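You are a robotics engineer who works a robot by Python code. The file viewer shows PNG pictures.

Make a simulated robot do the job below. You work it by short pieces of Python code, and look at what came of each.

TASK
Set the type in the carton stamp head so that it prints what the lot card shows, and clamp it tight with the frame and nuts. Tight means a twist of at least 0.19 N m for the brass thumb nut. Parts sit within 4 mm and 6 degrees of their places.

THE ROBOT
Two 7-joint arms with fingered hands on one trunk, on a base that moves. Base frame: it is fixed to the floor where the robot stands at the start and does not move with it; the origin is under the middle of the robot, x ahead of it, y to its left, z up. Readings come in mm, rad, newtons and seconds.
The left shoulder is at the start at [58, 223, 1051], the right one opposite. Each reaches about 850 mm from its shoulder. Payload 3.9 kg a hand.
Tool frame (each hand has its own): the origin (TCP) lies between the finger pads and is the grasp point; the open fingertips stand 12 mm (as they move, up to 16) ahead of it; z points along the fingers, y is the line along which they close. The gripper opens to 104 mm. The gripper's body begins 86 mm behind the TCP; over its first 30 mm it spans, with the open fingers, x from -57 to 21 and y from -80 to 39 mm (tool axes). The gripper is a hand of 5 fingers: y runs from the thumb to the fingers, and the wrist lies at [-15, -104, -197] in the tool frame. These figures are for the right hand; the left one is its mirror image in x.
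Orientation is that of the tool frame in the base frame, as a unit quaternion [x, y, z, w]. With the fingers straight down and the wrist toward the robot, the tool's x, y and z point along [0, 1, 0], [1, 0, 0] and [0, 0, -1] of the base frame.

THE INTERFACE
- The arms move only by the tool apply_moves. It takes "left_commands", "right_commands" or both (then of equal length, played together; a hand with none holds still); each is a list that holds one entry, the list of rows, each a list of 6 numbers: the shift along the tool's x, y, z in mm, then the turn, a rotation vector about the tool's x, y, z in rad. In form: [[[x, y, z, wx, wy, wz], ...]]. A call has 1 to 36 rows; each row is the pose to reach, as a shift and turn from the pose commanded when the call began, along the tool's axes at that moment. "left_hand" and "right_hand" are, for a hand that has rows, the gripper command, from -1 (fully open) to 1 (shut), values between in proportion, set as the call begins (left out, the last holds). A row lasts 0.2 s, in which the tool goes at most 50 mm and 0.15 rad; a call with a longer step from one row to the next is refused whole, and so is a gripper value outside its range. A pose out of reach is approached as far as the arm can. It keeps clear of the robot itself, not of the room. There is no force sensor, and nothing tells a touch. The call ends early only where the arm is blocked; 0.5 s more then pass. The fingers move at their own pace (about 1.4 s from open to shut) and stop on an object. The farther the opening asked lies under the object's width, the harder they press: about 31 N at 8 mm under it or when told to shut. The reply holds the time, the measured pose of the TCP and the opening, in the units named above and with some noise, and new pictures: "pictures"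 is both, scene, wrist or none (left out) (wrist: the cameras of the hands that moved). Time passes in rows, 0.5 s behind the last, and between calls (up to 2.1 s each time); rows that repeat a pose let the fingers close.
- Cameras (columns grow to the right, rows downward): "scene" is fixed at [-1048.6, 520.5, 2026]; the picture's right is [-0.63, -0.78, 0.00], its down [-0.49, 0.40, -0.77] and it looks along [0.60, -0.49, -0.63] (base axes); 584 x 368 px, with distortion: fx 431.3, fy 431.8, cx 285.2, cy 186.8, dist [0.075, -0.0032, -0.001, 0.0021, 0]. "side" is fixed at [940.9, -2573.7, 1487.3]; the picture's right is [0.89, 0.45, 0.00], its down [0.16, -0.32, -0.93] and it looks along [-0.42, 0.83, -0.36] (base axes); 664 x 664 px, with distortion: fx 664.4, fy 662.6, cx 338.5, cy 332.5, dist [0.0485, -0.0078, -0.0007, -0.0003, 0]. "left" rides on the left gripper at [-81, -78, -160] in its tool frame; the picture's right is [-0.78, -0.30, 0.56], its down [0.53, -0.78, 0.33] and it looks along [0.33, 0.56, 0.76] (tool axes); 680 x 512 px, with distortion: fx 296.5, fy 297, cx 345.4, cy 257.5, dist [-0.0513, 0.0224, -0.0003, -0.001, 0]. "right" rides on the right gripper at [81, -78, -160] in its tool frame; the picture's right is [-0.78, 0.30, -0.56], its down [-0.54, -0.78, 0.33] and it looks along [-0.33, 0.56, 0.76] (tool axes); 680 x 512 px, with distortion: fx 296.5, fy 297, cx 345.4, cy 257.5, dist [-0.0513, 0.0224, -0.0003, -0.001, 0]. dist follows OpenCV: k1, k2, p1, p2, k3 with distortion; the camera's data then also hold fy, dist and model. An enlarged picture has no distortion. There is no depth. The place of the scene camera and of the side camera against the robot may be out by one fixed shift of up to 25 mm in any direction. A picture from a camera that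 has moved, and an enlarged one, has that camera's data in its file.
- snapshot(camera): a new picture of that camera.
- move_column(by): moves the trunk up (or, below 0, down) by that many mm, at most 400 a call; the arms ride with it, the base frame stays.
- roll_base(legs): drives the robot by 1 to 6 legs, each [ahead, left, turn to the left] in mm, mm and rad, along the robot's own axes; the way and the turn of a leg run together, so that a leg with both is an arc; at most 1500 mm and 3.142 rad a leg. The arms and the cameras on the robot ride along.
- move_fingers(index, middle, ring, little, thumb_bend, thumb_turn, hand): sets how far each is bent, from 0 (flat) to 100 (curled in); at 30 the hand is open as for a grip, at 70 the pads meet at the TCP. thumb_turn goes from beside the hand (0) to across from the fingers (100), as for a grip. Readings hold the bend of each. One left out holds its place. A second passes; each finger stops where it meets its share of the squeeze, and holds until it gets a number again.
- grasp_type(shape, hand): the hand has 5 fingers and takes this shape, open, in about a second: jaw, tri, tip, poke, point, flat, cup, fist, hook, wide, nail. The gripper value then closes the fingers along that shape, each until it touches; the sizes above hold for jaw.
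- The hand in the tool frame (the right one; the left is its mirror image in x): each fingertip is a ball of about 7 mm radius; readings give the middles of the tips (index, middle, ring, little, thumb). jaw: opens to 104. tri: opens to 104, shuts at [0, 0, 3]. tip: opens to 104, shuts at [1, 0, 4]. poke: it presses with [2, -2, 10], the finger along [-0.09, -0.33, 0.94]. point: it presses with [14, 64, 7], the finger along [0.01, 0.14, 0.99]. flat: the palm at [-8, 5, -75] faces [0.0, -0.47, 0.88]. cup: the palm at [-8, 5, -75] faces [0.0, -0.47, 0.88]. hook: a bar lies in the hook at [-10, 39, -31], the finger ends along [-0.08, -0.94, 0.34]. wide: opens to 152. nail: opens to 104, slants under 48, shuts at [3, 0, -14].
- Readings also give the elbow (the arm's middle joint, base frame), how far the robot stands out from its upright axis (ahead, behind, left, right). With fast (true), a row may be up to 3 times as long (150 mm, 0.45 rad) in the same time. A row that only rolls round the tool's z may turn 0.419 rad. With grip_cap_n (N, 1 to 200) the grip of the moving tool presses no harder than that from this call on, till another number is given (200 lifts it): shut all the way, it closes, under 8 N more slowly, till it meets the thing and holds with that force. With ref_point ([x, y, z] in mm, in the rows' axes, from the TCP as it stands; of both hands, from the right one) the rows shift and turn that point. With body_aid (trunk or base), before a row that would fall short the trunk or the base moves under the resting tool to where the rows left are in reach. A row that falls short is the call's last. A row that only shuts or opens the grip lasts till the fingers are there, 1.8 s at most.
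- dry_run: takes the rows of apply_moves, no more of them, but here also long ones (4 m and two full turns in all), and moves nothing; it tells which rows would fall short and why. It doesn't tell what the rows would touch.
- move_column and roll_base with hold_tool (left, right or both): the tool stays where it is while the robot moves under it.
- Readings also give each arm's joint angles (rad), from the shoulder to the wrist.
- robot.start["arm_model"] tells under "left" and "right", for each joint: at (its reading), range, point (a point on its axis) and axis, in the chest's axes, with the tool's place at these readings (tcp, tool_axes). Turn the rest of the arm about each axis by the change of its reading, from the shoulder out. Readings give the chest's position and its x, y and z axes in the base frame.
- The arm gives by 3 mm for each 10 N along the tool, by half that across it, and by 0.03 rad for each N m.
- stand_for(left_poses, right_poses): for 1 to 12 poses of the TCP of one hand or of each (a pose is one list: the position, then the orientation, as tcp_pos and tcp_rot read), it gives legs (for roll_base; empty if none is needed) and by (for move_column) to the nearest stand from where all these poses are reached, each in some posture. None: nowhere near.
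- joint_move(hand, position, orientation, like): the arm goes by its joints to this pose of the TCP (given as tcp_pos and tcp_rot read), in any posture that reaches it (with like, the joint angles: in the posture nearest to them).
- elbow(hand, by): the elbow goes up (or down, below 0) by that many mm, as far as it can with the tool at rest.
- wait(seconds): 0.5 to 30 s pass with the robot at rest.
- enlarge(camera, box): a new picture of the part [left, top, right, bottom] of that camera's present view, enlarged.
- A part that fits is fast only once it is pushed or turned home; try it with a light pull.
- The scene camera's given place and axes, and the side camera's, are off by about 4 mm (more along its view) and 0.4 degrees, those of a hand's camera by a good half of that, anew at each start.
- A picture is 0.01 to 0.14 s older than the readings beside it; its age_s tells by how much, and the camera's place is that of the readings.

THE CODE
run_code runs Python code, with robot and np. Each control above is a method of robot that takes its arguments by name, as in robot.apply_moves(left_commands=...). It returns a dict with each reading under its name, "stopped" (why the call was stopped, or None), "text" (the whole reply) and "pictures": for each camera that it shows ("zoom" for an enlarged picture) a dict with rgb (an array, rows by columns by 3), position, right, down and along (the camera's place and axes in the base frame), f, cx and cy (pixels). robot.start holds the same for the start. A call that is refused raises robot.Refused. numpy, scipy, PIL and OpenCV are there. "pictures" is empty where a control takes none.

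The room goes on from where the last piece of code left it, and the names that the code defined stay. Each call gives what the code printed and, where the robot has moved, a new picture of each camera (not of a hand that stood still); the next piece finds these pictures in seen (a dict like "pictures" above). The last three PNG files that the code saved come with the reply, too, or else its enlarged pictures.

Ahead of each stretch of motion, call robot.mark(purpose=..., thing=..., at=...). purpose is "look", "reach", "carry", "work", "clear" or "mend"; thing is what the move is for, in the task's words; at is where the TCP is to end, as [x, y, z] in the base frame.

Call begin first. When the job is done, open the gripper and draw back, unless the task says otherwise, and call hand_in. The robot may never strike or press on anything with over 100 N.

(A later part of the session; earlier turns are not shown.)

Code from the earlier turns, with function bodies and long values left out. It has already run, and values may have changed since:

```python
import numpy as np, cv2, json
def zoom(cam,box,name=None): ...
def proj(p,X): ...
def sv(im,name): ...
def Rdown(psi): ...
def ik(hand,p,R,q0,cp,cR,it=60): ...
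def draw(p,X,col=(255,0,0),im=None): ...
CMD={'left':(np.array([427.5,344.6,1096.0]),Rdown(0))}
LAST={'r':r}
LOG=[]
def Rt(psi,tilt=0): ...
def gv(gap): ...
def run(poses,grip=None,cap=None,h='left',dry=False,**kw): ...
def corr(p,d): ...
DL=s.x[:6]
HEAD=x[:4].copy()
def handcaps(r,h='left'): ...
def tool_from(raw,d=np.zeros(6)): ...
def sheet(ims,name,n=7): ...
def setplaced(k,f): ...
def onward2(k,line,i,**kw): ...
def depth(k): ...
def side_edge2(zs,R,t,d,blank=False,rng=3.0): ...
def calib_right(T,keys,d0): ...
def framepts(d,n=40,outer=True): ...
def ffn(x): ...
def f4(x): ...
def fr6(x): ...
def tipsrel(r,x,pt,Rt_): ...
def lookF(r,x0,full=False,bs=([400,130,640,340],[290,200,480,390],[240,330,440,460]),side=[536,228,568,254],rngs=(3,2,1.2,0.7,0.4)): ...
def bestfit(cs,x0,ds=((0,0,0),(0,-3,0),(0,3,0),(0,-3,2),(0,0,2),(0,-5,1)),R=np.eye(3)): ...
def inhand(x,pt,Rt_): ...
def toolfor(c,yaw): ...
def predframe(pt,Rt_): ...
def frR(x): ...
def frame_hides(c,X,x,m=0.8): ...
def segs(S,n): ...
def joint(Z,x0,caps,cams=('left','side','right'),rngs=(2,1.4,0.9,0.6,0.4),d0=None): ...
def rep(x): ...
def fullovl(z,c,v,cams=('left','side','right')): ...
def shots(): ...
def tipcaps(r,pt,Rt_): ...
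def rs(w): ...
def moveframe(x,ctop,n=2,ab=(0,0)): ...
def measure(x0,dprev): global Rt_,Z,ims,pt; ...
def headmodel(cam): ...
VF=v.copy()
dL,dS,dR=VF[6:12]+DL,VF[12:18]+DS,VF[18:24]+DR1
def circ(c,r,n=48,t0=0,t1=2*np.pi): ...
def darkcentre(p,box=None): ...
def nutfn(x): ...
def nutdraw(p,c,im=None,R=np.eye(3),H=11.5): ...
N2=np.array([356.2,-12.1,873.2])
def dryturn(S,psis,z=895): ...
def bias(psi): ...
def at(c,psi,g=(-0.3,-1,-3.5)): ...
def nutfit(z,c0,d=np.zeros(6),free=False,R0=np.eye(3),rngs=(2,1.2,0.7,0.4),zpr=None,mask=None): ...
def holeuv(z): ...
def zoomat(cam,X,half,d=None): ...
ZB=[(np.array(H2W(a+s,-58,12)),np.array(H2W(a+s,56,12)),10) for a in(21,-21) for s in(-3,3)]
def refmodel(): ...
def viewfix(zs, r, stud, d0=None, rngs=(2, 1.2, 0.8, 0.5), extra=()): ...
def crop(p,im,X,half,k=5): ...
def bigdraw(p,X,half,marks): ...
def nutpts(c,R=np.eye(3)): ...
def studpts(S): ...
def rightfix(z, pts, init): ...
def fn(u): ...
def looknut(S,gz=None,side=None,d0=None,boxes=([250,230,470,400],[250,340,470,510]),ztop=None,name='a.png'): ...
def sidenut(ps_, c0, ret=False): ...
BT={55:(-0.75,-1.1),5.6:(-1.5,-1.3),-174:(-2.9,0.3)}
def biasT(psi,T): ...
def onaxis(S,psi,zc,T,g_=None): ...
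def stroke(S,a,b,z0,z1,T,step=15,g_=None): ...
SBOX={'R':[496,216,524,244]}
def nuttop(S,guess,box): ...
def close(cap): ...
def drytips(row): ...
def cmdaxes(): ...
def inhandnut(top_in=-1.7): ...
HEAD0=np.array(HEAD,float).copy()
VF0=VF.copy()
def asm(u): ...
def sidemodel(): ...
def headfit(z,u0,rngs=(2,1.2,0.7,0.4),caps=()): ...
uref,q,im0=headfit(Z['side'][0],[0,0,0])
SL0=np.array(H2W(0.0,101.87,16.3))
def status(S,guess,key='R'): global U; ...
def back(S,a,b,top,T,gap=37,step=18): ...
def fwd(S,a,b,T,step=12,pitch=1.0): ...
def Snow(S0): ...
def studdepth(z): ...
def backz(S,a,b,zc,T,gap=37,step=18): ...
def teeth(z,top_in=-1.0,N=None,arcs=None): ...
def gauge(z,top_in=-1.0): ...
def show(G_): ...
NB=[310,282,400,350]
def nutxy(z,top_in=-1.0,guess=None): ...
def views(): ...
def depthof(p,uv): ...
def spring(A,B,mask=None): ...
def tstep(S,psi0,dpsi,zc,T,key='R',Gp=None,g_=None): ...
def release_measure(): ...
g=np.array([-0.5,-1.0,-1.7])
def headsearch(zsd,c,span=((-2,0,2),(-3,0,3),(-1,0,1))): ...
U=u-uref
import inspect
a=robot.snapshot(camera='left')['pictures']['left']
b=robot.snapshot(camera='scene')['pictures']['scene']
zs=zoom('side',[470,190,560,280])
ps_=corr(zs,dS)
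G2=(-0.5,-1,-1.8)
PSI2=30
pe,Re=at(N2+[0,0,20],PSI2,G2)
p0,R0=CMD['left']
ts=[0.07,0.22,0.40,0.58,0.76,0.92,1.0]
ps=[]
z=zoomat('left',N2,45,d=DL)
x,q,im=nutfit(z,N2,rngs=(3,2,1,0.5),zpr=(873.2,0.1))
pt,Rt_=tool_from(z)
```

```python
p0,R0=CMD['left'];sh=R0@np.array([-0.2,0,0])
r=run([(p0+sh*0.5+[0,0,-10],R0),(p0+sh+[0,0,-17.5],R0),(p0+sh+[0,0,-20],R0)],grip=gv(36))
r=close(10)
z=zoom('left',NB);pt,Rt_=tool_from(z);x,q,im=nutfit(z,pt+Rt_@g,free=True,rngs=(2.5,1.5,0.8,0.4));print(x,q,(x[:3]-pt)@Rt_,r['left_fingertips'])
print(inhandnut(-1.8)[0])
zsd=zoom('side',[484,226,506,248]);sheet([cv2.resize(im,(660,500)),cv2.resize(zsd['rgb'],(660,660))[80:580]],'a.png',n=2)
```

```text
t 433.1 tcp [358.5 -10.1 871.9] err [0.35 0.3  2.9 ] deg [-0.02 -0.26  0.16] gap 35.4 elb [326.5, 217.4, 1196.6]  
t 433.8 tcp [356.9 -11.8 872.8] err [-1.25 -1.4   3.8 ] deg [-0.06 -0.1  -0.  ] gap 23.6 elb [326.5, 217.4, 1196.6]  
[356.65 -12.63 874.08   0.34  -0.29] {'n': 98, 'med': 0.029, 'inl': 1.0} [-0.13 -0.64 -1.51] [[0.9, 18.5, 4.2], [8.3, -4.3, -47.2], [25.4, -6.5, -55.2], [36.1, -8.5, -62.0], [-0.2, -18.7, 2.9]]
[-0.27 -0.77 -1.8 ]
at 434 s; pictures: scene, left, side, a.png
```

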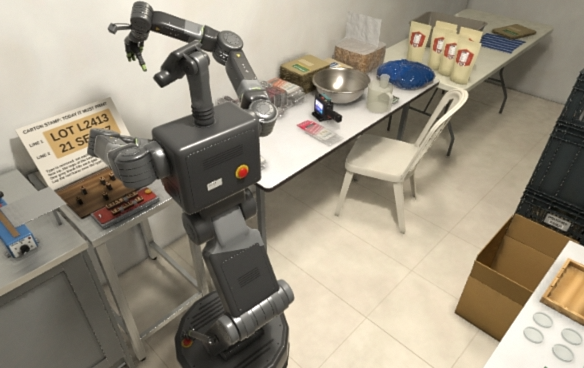

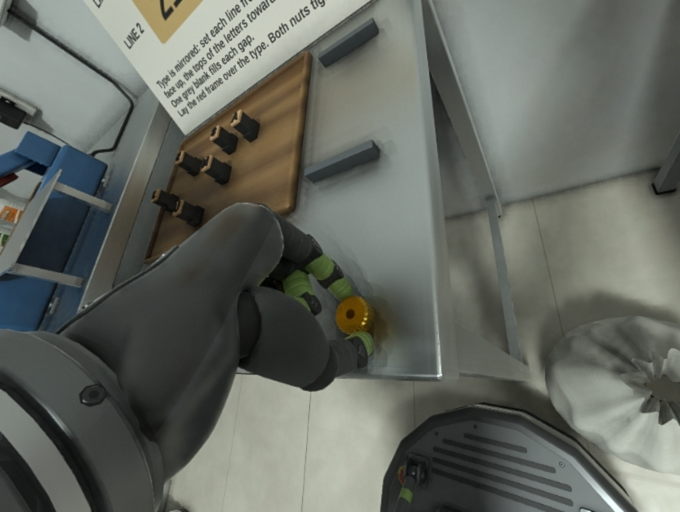

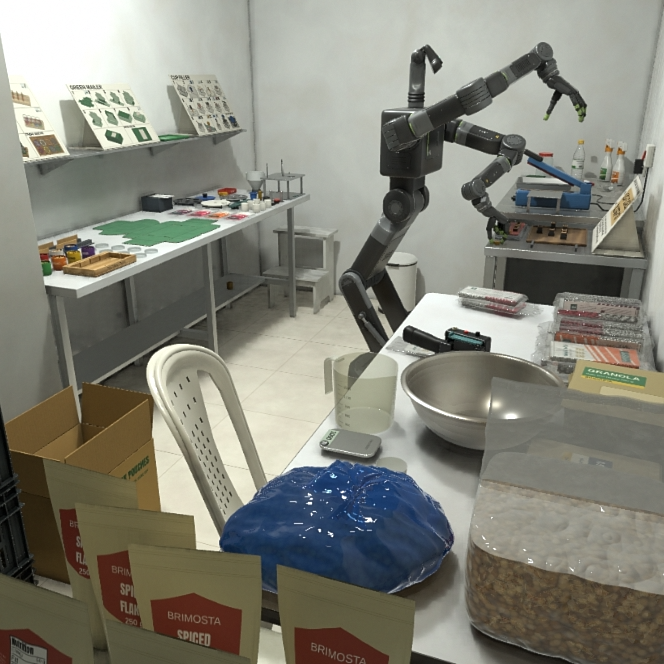

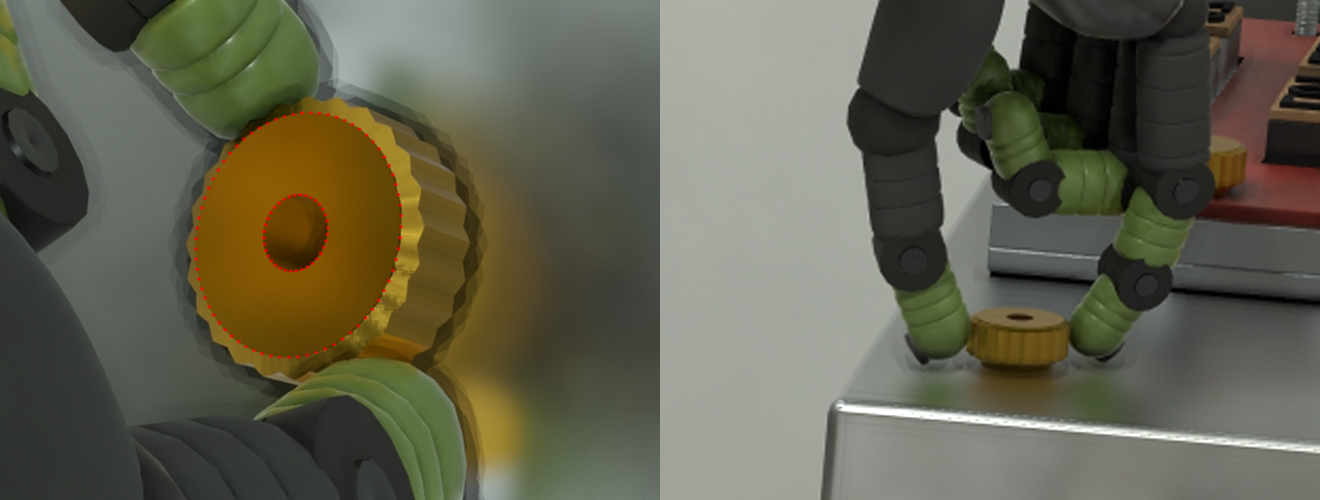

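```python
SL=Snow(SL0);print(SL)
print(robot.start['arm_model']['left'])
def psiof(R): return np.degrees(np.arctan2(R[1,1],R[0,1]))
for c,m,j in LOG[-90:]:
    print(c[0].round(0),round(psiof(c[1])),j)
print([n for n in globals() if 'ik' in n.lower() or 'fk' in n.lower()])
```

```text
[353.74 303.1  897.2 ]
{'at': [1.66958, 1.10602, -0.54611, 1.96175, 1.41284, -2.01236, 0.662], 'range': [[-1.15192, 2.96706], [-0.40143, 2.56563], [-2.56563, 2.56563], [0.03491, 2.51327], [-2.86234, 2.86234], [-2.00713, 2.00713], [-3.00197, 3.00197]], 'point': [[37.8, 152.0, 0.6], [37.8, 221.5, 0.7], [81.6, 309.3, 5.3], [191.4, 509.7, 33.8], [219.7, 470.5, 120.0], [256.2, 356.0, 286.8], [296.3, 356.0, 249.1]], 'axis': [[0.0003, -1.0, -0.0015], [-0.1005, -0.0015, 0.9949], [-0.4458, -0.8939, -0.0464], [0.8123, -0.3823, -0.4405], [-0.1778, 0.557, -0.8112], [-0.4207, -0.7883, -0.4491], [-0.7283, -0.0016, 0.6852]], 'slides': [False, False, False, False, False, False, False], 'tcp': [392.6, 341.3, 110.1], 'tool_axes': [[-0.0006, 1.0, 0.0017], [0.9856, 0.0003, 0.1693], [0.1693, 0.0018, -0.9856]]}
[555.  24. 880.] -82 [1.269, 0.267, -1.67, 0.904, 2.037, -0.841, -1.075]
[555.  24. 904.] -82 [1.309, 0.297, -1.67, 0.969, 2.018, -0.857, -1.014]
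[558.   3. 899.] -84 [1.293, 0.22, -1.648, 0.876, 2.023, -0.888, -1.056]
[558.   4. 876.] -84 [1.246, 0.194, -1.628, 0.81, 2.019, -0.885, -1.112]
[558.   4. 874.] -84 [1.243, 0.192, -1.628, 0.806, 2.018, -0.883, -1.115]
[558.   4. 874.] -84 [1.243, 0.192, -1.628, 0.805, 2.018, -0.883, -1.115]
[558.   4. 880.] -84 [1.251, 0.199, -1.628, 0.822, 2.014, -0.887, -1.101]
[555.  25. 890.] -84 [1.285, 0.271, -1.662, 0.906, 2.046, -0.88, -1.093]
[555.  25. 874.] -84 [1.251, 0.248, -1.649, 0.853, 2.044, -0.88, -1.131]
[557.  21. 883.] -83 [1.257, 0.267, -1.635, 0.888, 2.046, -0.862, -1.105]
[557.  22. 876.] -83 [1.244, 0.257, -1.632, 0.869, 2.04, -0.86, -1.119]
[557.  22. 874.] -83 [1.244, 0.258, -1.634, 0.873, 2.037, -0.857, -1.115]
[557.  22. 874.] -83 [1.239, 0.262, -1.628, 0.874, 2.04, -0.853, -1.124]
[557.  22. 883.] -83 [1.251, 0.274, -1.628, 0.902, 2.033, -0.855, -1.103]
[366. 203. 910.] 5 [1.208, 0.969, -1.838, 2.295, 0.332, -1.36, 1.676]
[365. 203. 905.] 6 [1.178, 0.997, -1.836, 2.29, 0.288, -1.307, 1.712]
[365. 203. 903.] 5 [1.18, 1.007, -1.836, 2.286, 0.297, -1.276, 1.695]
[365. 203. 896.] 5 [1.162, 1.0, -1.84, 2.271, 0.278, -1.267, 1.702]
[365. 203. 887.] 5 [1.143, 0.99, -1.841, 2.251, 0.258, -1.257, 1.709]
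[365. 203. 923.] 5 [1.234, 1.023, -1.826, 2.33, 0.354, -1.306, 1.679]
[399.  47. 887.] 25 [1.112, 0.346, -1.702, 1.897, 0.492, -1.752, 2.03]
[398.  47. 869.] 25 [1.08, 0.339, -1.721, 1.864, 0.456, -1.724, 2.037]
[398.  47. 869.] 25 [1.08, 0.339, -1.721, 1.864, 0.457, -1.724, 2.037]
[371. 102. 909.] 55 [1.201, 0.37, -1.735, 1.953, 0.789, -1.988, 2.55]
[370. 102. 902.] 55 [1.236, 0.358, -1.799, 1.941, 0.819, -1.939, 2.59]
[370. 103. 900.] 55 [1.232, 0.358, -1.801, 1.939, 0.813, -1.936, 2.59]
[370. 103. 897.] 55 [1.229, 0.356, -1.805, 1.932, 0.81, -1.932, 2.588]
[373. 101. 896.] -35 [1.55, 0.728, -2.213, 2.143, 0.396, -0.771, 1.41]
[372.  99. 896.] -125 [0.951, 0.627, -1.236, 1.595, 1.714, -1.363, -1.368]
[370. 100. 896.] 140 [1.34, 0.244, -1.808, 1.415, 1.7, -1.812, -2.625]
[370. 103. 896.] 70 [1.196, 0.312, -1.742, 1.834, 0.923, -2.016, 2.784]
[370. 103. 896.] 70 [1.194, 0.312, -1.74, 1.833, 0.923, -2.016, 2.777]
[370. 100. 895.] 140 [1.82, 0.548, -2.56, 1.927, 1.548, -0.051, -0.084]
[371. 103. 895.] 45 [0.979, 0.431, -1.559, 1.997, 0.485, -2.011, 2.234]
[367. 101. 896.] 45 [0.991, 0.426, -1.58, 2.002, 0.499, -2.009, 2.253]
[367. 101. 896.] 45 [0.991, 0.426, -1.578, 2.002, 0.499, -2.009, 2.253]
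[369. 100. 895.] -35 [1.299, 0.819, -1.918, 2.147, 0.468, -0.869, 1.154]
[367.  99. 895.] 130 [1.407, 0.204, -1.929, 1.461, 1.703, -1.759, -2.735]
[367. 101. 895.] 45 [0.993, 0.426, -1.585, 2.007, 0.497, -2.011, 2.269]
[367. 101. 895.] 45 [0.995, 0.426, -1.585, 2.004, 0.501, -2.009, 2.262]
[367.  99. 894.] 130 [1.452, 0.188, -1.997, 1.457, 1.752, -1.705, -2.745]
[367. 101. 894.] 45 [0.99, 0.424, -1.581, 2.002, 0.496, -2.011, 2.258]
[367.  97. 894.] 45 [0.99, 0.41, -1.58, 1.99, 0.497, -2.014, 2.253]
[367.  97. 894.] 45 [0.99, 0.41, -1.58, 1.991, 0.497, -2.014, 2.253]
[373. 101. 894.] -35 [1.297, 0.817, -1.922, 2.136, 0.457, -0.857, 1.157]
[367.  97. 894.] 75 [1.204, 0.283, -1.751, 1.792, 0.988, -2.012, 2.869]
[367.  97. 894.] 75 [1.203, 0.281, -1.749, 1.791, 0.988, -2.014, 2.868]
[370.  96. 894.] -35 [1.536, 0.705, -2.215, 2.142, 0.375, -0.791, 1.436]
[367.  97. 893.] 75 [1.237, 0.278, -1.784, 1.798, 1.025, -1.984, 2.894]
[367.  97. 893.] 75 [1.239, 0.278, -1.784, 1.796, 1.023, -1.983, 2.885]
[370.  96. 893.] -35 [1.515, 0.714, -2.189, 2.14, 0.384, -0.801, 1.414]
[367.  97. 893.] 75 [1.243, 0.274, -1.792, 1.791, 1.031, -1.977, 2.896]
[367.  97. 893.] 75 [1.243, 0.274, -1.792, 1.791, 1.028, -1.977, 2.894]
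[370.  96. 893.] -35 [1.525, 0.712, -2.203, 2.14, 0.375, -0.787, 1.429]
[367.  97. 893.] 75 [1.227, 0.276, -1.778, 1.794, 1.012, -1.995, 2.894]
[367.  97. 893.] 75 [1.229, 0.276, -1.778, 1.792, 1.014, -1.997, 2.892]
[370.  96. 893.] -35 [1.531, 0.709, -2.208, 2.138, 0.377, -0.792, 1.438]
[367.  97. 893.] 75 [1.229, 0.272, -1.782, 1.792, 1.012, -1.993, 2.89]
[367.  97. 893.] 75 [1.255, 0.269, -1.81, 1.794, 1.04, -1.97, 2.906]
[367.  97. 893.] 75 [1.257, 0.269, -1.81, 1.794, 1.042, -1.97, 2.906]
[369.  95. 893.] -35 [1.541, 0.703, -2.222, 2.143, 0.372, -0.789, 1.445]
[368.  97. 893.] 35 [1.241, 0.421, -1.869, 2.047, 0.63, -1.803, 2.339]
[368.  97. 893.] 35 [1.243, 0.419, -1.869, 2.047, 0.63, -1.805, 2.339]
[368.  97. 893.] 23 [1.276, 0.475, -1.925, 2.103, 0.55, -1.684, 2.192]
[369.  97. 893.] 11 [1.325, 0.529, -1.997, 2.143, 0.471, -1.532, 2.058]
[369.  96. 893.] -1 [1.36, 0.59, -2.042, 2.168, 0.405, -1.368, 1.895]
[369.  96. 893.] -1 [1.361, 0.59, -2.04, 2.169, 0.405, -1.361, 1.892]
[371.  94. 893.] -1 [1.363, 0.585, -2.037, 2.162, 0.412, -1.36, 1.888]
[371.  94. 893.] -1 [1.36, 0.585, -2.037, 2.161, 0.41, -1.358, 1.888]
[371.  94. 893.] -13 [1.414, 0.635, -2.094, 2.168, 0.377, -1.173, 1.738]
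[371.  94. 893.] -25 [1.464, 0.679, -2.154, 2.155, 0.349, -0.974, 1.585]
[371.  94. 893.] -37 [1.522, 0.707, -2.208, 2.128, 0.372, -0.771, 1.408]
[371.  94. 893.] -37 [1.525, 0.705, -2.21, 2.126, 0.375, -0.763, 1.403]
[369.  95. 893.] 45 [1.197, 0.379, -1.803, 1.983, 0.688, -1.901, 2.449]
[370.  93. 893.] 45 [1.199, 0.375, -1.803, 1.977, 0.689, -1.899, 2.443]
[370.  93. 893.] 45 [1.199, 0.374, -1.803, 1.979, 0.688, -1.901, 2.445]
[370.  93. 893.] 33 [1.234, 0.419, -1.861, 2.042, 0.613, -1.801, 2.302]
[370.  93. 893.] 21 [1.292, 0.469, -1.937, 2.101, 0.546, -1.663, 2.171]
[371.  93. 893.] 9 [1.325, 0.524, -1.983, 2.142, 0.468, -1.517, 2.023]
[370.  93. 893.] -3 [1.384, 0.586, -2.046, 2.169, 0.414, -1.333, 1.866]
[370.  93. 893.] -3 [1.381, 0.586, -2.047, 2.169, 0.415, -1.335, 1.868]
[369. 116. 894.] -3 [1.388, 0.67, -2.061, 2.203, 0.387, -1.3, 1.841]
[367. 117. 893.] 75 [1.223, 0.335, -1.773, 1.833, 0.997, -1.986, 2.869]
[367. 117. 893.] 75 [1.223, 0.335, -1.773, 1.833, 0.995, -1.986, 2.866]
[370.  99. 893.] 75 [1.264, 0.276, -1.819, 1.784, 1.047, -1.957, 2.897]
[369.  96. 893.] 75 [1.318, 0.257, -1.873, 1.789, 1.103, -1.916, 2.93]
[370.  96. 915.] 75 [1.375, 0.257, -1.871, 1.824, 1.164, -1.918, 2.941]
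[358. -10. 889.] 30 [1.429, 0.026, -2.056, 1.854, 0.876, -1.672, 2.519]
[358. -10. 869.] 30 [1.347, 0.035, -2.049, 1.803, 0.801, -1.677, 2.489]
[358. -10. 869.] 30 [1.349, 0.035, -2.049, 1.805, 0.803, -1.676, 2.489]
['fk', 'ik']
at 434 s; pictures: none, as the robot has not moved
```

```python
r=LAST['r'];cp=np.array(r['chest position']);cR=np.array(r['chest axes']).T
q=np.array(r['left_joint angles']);p0,R0=CMD['left']
for t in np.linspace(0,1,30):
    q,ok=ik('left',p0+(np.r_[SL[:2],912]-p0)*t,Rt(30+70*t),q,cp,cR)
print(q,ok);q100=q.copy()
for rep in range(2):
  for psi in list(range(100,-71,-2))+list(range(-70,121,2)):
    qn,ok=ik('left',np.r_[SL[:2],896],Rt(psi),q,cp,cR)
    if psi%10==0 and (rep==1): print(psi,qn.round(2),ok,'rate',round(np.abs(qn-q).max()/np.radians(2),2))
    q=qn
# right stud for comparison
q=np.array([1.229, 0.276, -1.778, 1.792, 1.014, -1.997, 2.892])
for psi in range(74,-71,-2):
    qn,ok=ik('left',np.r_[367,97,893],Rt(psi),q,cp,cR)
    if psi%20==0: print('R',psi,qn.round(2),ok,'rate',round(np.abs(qn-q).max()/np.radians(2),2))
    q=qn
```

```text
[ 1.38  0.83 -1.9   1.96  1.14 -1.83  2.96] True
100 [ 1.05  0.85 -1.53  1.93  0.94 -1.99  2.84] True rate 4.75
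90 [ 1.07  0.88 -1.58  1.99  0.85 -1.94  2.72] True rate 0.71
80 [ 1.09  0.91 -1.63  2.05  0.76 -1.88  2.59] True rate 0.72
70 [ 1.1   0.96 -1.68  2.11  0.67 -1.81  2.47] True rate 0.73
60 [ 1.12  1.   -1.73  2.16  0.58 -1.73  2.34] True rate 0.75
50 [ 1.13  1.06 -1.77  2.2   0.5  -1.62  2.2 ] True rate 0.77
40 [ 1.15  1.12 -1.81  2.23  0.42 -1.5   2.07] True rate 0.79
30 [ 1.16  1.18 -1.84  2.25  0.36 -1.36  1.92] True rate 0.83
20 [ 1.18  1.24 -1.86  2.25  0.32 -1.21  1.78] True rate 0.91
10 [ 1.2   1.29 -1.89  2.24  0.3  -1.04  1.62] True rate 0.95
0 [ 1.22  1.34 -1.91  2.22  0.32 -0.88  1.44] True rate 1.07
-10 [ 1.26  1.37 -1.94  2.19  0.39 -0.71  1.23] True rate 1.34
-20 [ 1.31  1.39 -1.98  2.15  0.52 -0.56  0.97] True rate 1.7
-30 [ 1.39  1.4  -2.05  2.09  0.77 -0.44  0.61] True rate 2.32
-40 [ 1.5   1.39 -2.15  2.04  1.14 -0.36  0.13] True rate 3.03
-50 [ 1.55  1.36 -2.19  1.97  1.58 -0.37 -0.42] True rate 3.03
-60 [ 1.51  1.34 -2.13  1.91  1.9  -0.46 -0.85] True rate 2.07
-70 [ 1.47  1.31 -2.07  1.84  2.07 -0.58 -1.14] True rate 1.42
-70 [ 1.47  1.31 -2.07  1.84  2.07 -0.58 -1.14] True rate 0.0
-60 [ 1.52  1.34 -2.13  1.91  1.9  -0.46 -0.85] True rate 1.9
-50 [ 1.56  1.36 -2.21  1.97  1.59 -0.36 -0.42] True rate 2.87
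-40 [ 1.53  1.38 -2.18  2.04  1.14 -0.36  0.14] True rate 3.19
-30 [ 1.42  1.4  -2.08  2.09  0.76 -0.43  0.62] True rate 2.46
-20 [ 1.34  1.39 -2.01  2.15  0.52 -0.56  0.98] True rate 1.8
-10 [ 1.29  1.37 -1.97  2.19  0.38 -0.71  1.24] True rate 1.36
0 [ 1.25  1.34 -1.94  2.22  0.32 -0.87  1.45] True rate 1.11
10 [ 1.22  1.29 -1.92  2.24  0.3  -1.04  1.63] True rate 0.96
20 [ 1.2   1.23 -1.89  2.25  0.32 -1.2   1.79] True rate 0.92
30 [ 1.19  1.17 -1.87  2.25  0.36 -1.36  1.93] True rate 0.84
40 [ 1.17  1.11 -1.83  2.23  0.43 -1.49  2.08] True rate 0.8
50 [ 1.16  1.05 -1.8   2.2   0.5  -1.61  2.21] True rate 0.78
60 [ 1.14  1.   -1.75  2.16  0.59 -1.72  2.35] True rate 0.76
70 [ 1.13  0.95 -1.71  2.11  0.68 -1.8   2.48] True rate 0.74
80 [ 1.11  0.91 -1.66  2.05  0.77 -1.87  2.6 ] True rate 0.72
90 [ 1.09  0.88 -1.61  1.99  0.87 -1.93  2.73] True rate 0.71
100 [ 1.07  0.85 -1.55  1.93  0.95 -1.98  2.85] True rate 0.7
110 [ 1.06  0.83 -1.51  1.86  1.04 -2.01  2.97] True rate 0.77
120 [ 1.02  0.82 -1.43  1.76  1.1  -2.01  3.  ] False rate 0.64
R 60 [ 1.27  0.31 -1.87  1.89  0.9  -1.9   2.71] True rate 0.62
R 40 [ 1.34  0.37 -1.98  2.01  0.75 -1.75  2.49] True rate 0.63
R 20 [ 1.42  0.44 -2.09  2.11  0.59 -1.55  2.27] True rate 0.65
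R 0 [ 1.49  0.52 -2.2   2.17  0.44 -1.3   2.04] True rate 0.8
R -20 [ 1.58  0.6  -2.3   2.17  0.33 -0.99  1.8 ] True rate 0.95
R -40 [ 1.67  0.63 -2.41  2.12  0.28 -0.64  1.57] True rate 1.03
R -60 [ 1.77  0.59 -2.53  2.02  0.24 -0.28  1.4 ] True rate 1.02
at 434 s; pictures: none, as the robot has not moved
```

```python
VF0=VF.copy() if 'VF0' not in globals() else VF0
ZBo=list(ZB) if 'ZBo' not in globals() else ZBo
def sethead(u):
    global HEAD,VF,ZB,SL
    T,R=asm(u);HEAD=np.r_[T(HEAD0[:3]),HEAD0[3]+u[2]];VF=VF0.copy();VF[:3]=T(VF0[:3]);VF[3]+=u[2]
    ZB=[(T(a),T(b),r_) for a,b,r_ in ZBo];SL=T(SL0)
sethead(U);print(HEAD,VF[:6],SL)
g=np.array([-0.3,-0.8,-1.7])
p0,R0=CMD['left'];pe,Re=onaxis(SL,60,908.2,BT)
robot.mark(purpose='carry',thing='second brass thumb nut',at=[float(pe[0]),float(pe[1]),898.0])
W=[(0,8),(0.003,20),(0.03,38),(0.11,51),(0.24,57),(0.39,58),(0.54,58),(0.69,57),(0.82,55),(0.92,51),(0.98,45),(1,pe[2]-p0[2])]
ps=[(np.r_[p0[:2]+(pe[:2]-p0[:2])*t,p0[2]+h],Rt(30+30*t)) for t,h in W]
print([p.round(0).tolist() for p,_ in ps]);assert run(ps,dry=True).startswith('every')
r=run(ps)
x,pt,Rt_,z,d,ps_=looknut(SL)
```

```text
[362.95 201.65 880.9    5.18] [362.72 201.88 885.03 185.    -0.     0.3 ] [353.74 303.1  897.2 ]
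[[358.0, -10.0, 877.0], [358.0, -9.0, 889.0], [358.0, -1.0, 907.0], [358.0, 24.0, 920.0], [357.0, 65.0, 926.0], [357.0, 113.0, 927.0], [356.0, 160.0, 927.0], [356.0, 207.0, 926.0], [355.0, 248.0, 924.0], [355.0, 280.0, 920.0], [355.0, 299.0, 914.0], [355.0, 305.0, 908.0]]
t 437.4 tcp [354.9 304.5 910.1] err [ 0.32 -0.51  1.9 ] deg [ 0.16 -0.28 -0.02] gap 21.3 elb [217.2, 476.6, 1255.0]  
view [-0.87  0.91  1.89 -0.59 -1.01 -0.48] (215, 0.87) | nut [354.43 303.72 913.22] {'n': 93, 'med': 0.068, 'inl': 0.96} in tool [-1.26 -1.22 -3.75] vs stud [ 0.69  0.62 16.02] tool-CMD [-0.61  0.41  1.27]
at 437 s; pictures: scene, left, side, a.png
```

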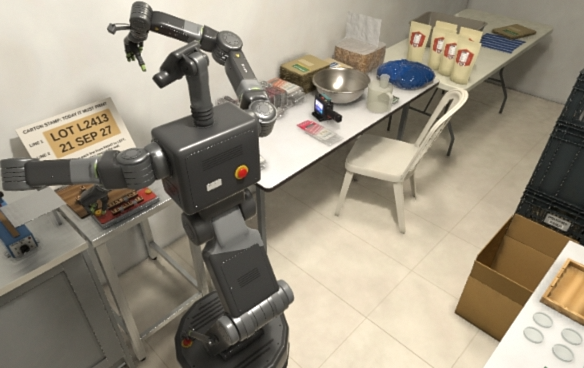

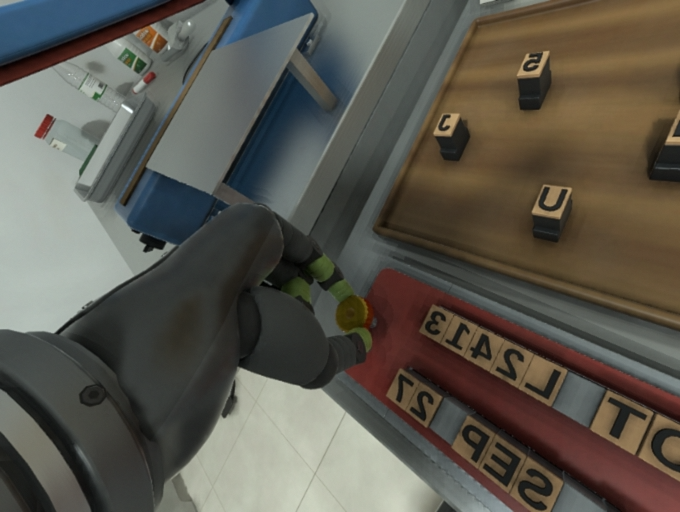

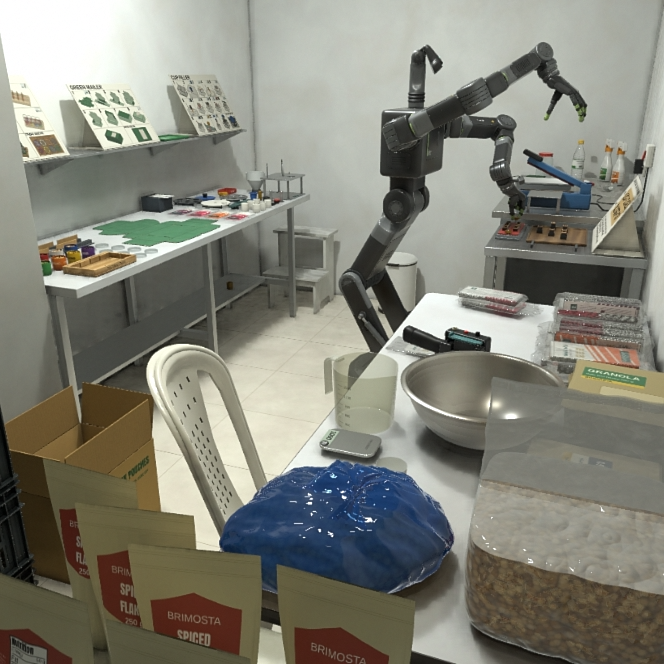

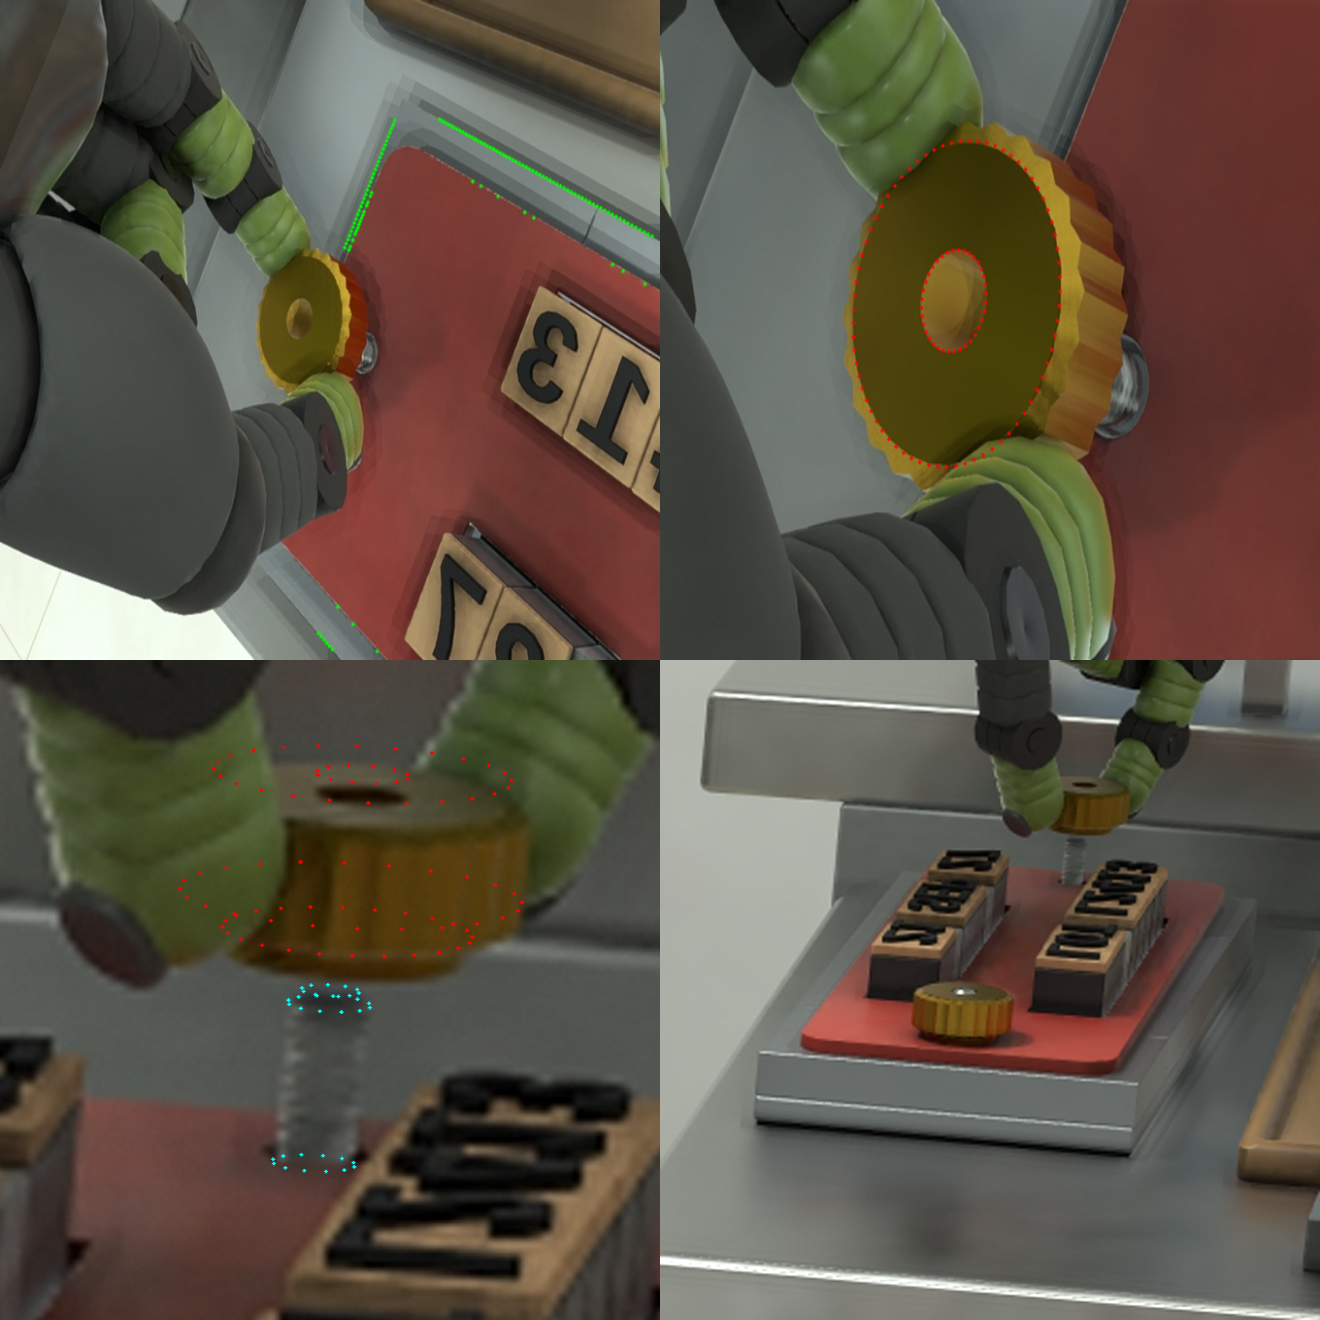

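```python
zz=zoom('left',[352,306,392,336]);zsd=zoom('side',[506,216,521,231]);ps_=corr(zsd,dS)
zs_=[zoom('left',b) for b in ([250,230,470,400],[250,340,470,510],[440,280,680,460])]
pt,Rt_=tool_from(zs_[0]);c0=pt+Rt_@g
d,q,ims=viewfix(zs_,LAST['r'],SL,d0=d,extra=[(c0,c0-[0,0,10],14)]);print(d,q)
p=corr(zz,DL+d)
im=draw(p,np.r_[circ(np.r_[SL[:2],885.03],3,30)[0],circ(np.r_[SL[:2],888],3,30)[0]],(0,255,255))
im=draw(p,circ(np.r_[SL[:2],885.03],3.75,30)[0],(255,255,0),im)
z=zoom('left',NB);x,q2,im2=nutfit(z,pt+Rt_@g,d=d,rngs=(2.5,1.5,0.8,0.4));c=corr(z,DL+d)['position']
for h in (911,911.5,912,912.5,913): print(h,(c+(x-c)*(h-c[2])/(x[2]-c[2])-SL).round(2))
print(x,sidenut(ps_,np.r_[SL[:2]+[0.5,1.2],911.8]))
xx=c+(x-c)*(912-c[2])/(x[2]-c[2])
sheet([cv2.resize(im,(880,660))[:,110:770],bigdraw(ps_,SL+[0,0,4],220,[(nutpts(xx),(255,0,0)),(studpts(SL),(0,255,255))])],'a.png',n=2)
```

```text
[-0.96  0.64  1.72 -2.32 -1.09 -2.66] (351, 0.86)
911 [ 0.17  2.09 13.8 ]
911.5 [ 0.27  1.75 14.3 ]
912 [ 0.36  1.41 14.8 ]
912.5 [ 0.46  1.07 15.3 ]
913 [ 0.56  0.73 15.8 ]
[354.36 303.62 913.32] (911.51, 0.19)
at 437 s; pictures: a.png
```

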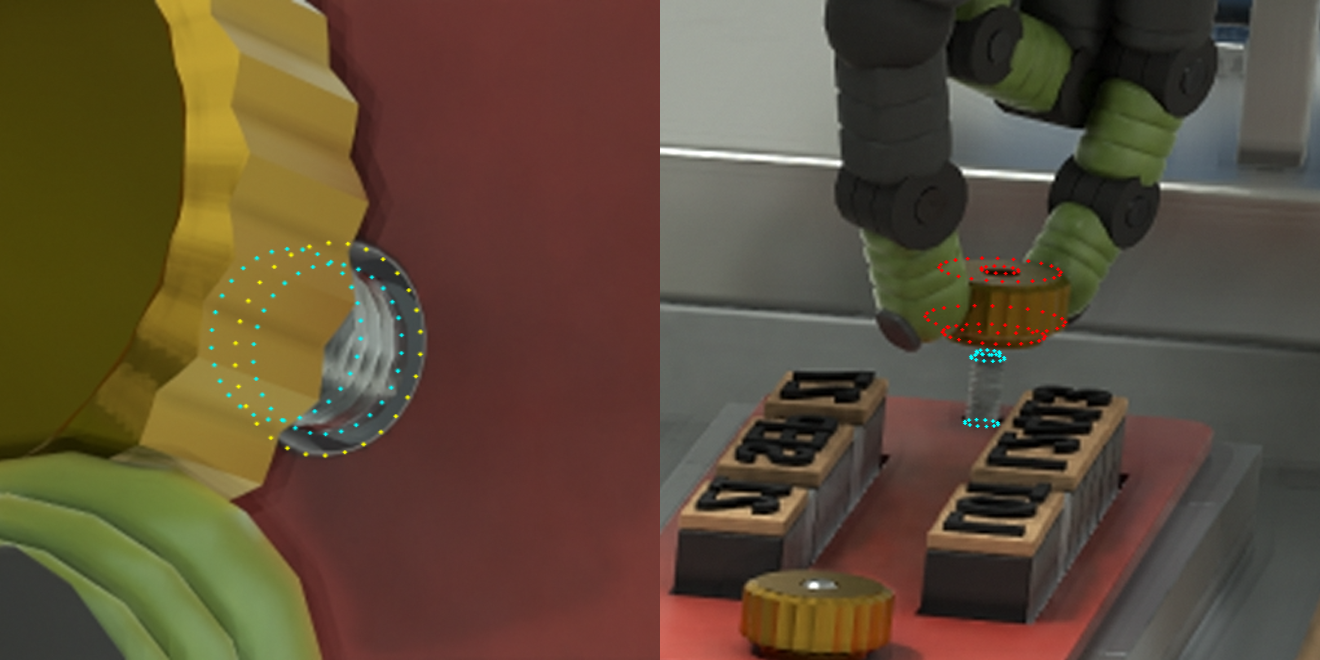

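```python
print(inhandnut(-1.7)[0])
p0,R0=CMD['left'];p1=p0+[-0.45,-1.35,0]
r=run([(p1+[0,0,-0.8],R0),(p1+[0,0,-2.5],R0),(p1+[0,0,-5],R0),(p1+[0,0,-7.2],R0)])
z=zoom('left',NB);pt,Rt_=tool_from(z);x,q,im=nutfit(z,pt+Rt_@g,free=True,rngs=(2.5,1.5,0.8,0.4));print(x,q,(x[:3]-pt)@Rt_,r['left_fingertips'])
print(inhandnut(-1.7)[0])
zsd=zoom('side',[506,216,521,231]);ps_=corr(zsd,dS);print(sidenut(ps_,np.r_[SL[:2],904.6]))
sheet([cv2.resize(im,(880,660))[:,110:770],bigdraw(ps_,SL+[0,0,4],220,[(nutpts(np.r_[SL[:2],904.6]),(255,0,0)),(studpts(SL),(0,255,255))])],'a.png',n=2)
```

```text
[-0.21 -0.23 -1.7 ]
t 438.6 tcp [353.8 303.  903.3] err [-0.33 -0.66  2.3 ] deg [ 0.16 -0.28 -0.02] gap 21.4 elb [221.2, 472.3, 1250.8]  
[353.69 302.34 905.45   1.23  -1.32] {'n': 92, 'med': 0.048, 'inl': 0.95} [-0.24 -0.17 -2.08] [[-0.3, 16.8, 2.7], [7.6, -3.7, -58.9], [24.5, -5.2, -65.0], [37.4, -5.3, -71.4], [0.5, -17.0, 3.1]]
[-0.05  0.   -1.7 ]
(905.06, -0.64)
at 439 s; pictures: scene, left, side, a.png
```

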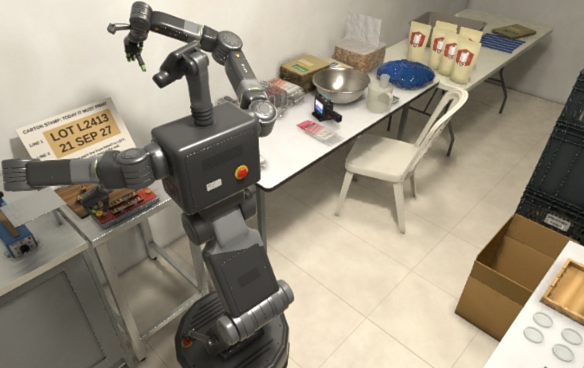

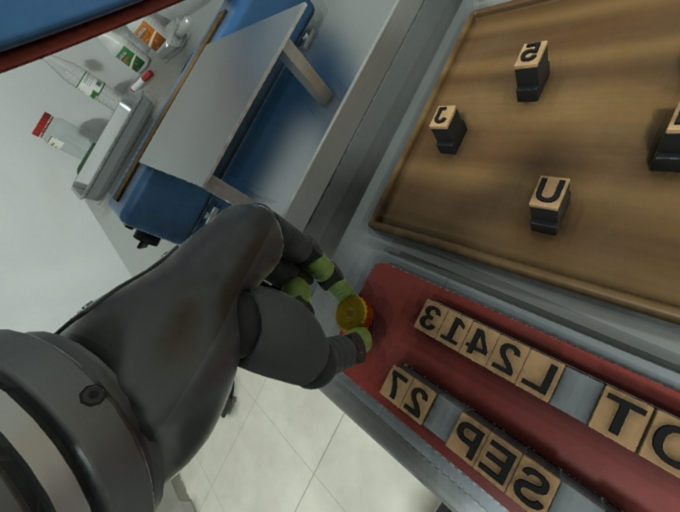

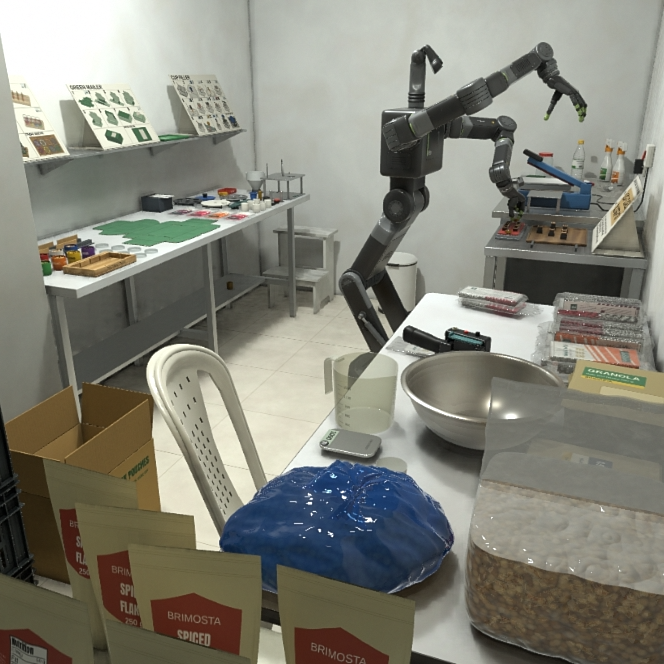

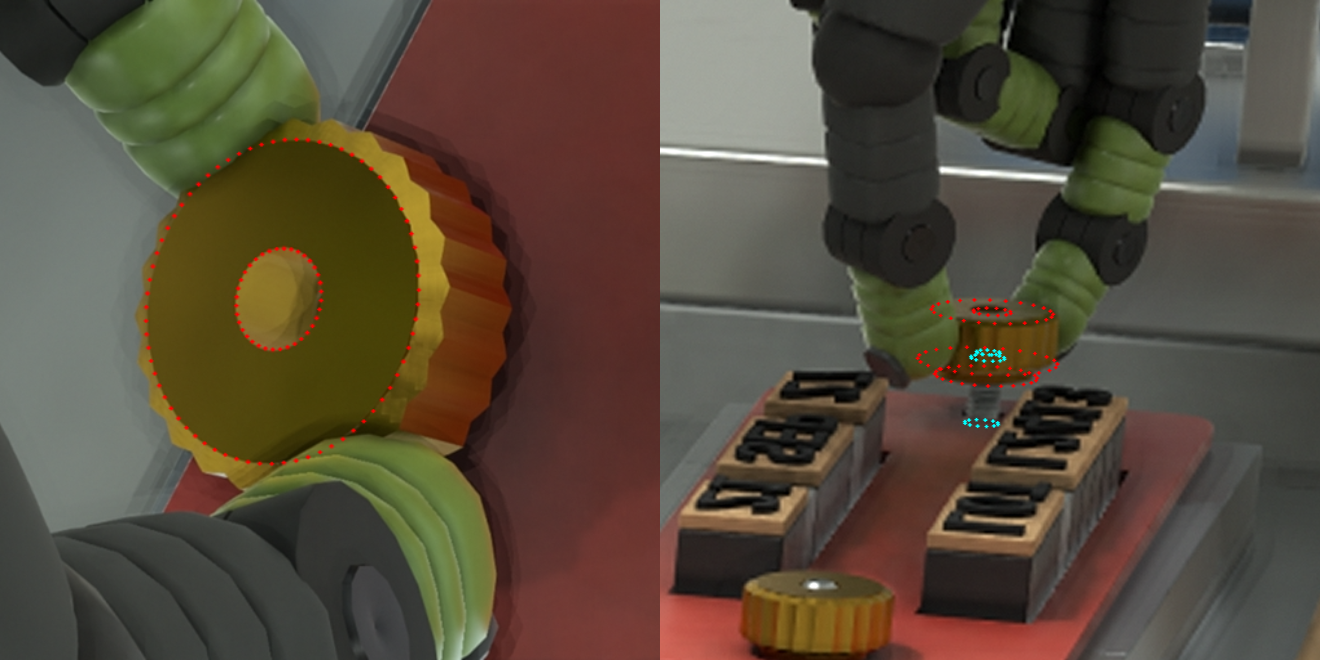

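```python
p0,R0=CMD['left']
r=run([(p0+[0.05,0,-1.8],R0),(p0+[0.1,0,-3.4],R0),(p0+[0.1,0,-4.6],R0)])
z=zoom('left',NB);pt,Rt_=tool_from(z);x,q,im=nutfit(z,pt+Rt_@g,free=True,rngs=(2.5,1.5,0.8,0.4));print(x,q,(x[:3]-pt)@Rt_,r['left_fingertips'])
print(inhandnut(-1.7)[0],CMD['left'][0])
zsd=zoom('side',SBOX['R']);ps_=corr(zsd,dS);print(sidenut(ps_,np.r_[SL[:2],900.6]))
u,q,imh=headfit(zsd,U+uref,caps=handcaps(r),rngs=(1,0.6,0.4));print(u-uref,q)
sheet([cv2.resize(im,(880,660))[:,110:770],bigdraw(ps_,SL+[0,0,4],120,[(nutpts(np.r_[SL[:2],900.6]),(255,0,0)),(studpts(SL),(0,255,255))])],'a.png',n=2)
```

```text
t 439.4 tcp [355.2 302.3 898.6] err [ 0.97 -1.36  2.2 ] deg [ 0.27 -0.31 -0.02] gap 21.4 elb [219.8, 470.1, 1246.4]  
[354.16 302.94 901.76   0.76  -0.02] {'n': 90, 'med': 0.041, 'inl': 0.97} [-0.23  0.1  -2.16] [[-0.3, 16.8, 2.7], [7.6, -3.7, -58.9], [24.5, -5.2, -65.0], [37.4, -5.3, -71.4], [0.5, -17.0, 3.1]]
[-0.    0.33 -1.7 ] [354.23 303.66 896.4 ]
(900.86, 0.14)
[ 3.57  0.74 -0.37] {'n': 539, 'med': 0.111, 'inl': 0.62}
at 439 s; pictures: scene, left, side, a.png
```

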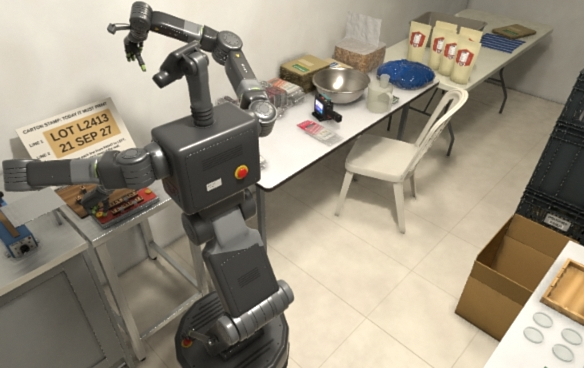

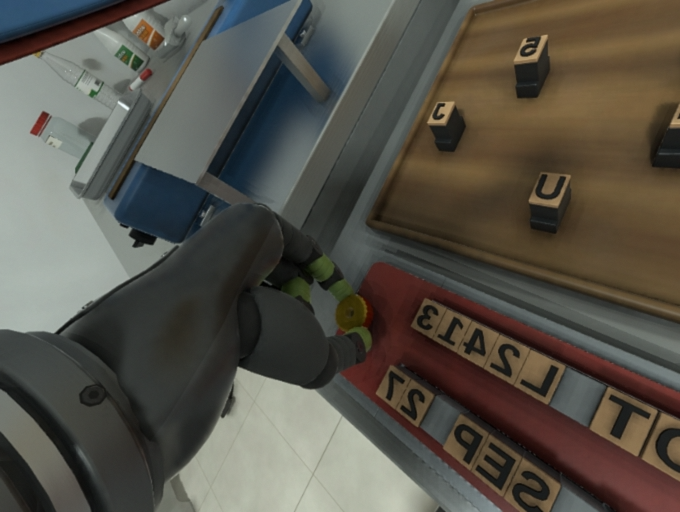

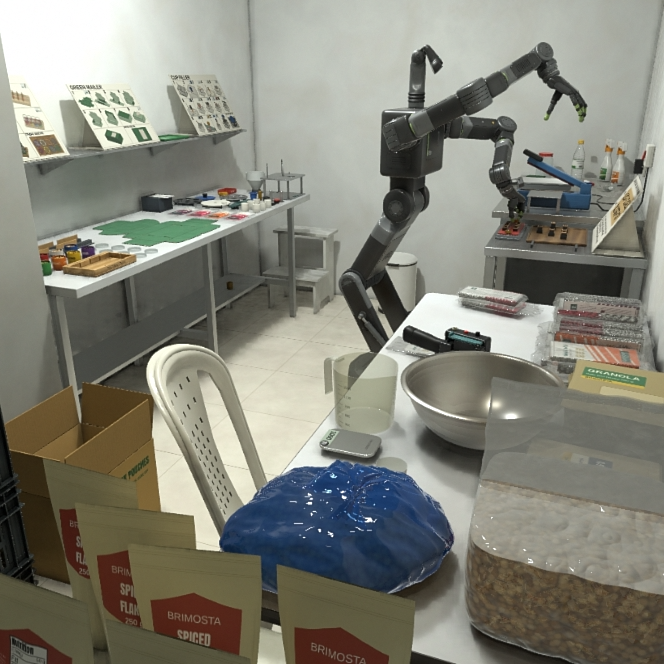

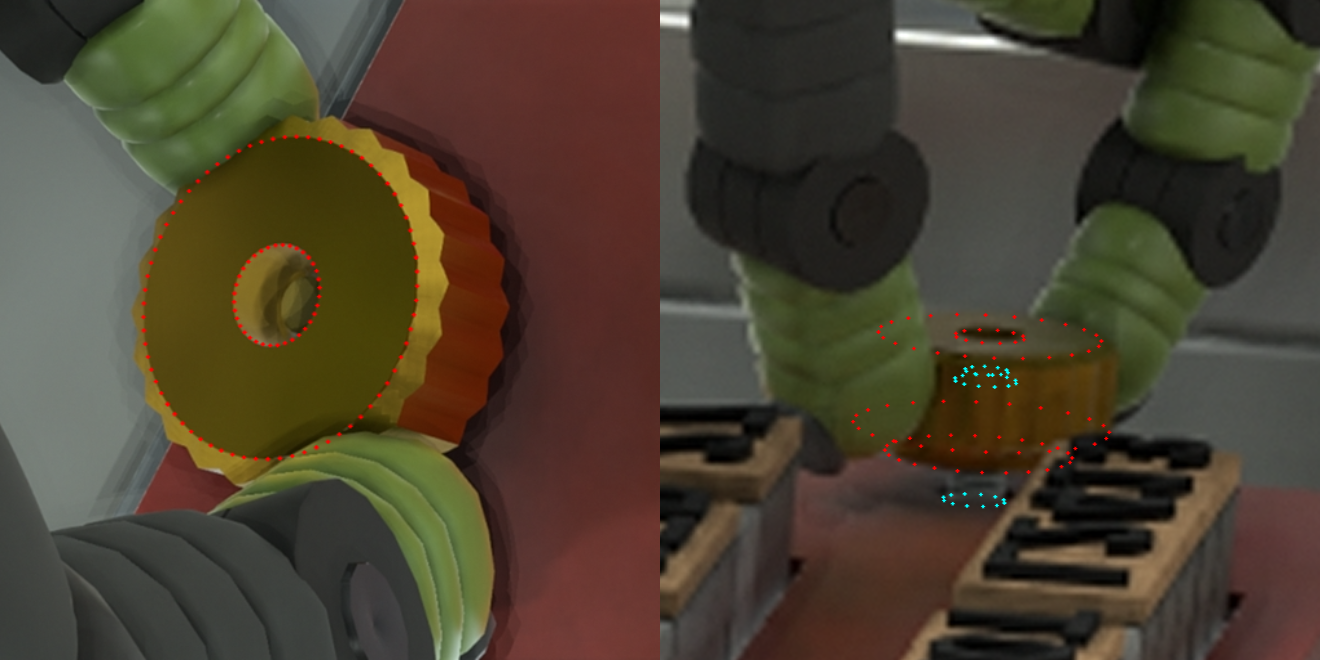

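```python
g=np.array([-0.3,-0.4,-1.7])
BL={100:(-0.9,-0.1),60:(-0.7,-0.6),5.6:(-1.5,-0.85),-35:(-1.6,-0.55)}
robot.mark(purpose='work',thing='second brass thumb nut',at=[float(SL[0]),float(SL[1]),896.0])
G0=gauge(zoom('left',NB),-2.0);print(show(G0))
r=fwd(SL,60,-20,BL,step=14)
G1=gauge(zoom('left',NB),-2.0);print(show(G1),r['left_fingertips'][0],r['left_fingertips'][4],r['left_joint angles'])
zsd=zoom('side',SBOX['R']);ps_=corr(zsd,dS);print(sidenut(ps_,np.r_[SL[:2],900.4]))
u,q,imh=headfit(zsd,U+uref,caps=handcaps(r),rngs=(1,0.6,0.4));print(u-uref,q)
sheet([cv2.resize(G1['im'],(880,660))[:,110:770],bigdraw(ps_,SL+[0,0,4],120,[(nutpts(np.r_[SL[:2],900.4]),(255,0,0)),(studpts(SL),(0,255,255))])],'a.png',n=2)
```

```text
{'ph': 5.93, 'amp': 18.9, 'tip': -3.52, 'ih': array([-0.16,  0.18, -2.  ]), 'fit': {'n': 109, 'med': 0.043, 'inl': 0.98}}
t 441.2 tcp [355.4 303.2 898.3] err [-0.38 -0.7   2.12] deg [ 0.   0.  -0.2] gap 21.6 elb [90.7, 540.6, 1257.3]  
{'ph': 1.2, 'amp': 19.0, 'tip': -3.34, 'ih': array([ 0.94, -0.29, -2.  ]), 'fit': {'n': 104, 'med': 0.035, 'inl': 0.97}} [-0.3, 16.8, 2.7] [1.0, -16.9, 3.0] [1.494, 1.374, -2.166, 2.157, 0.503, -0.56, 1.019]
(900.66, 0.05)
[ 3.57  0.78 -0.33] {'n': 530, 'med': 0.104, 'inl': 0.63}
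at 441 s; pictures: scene, left, side, a.png
```

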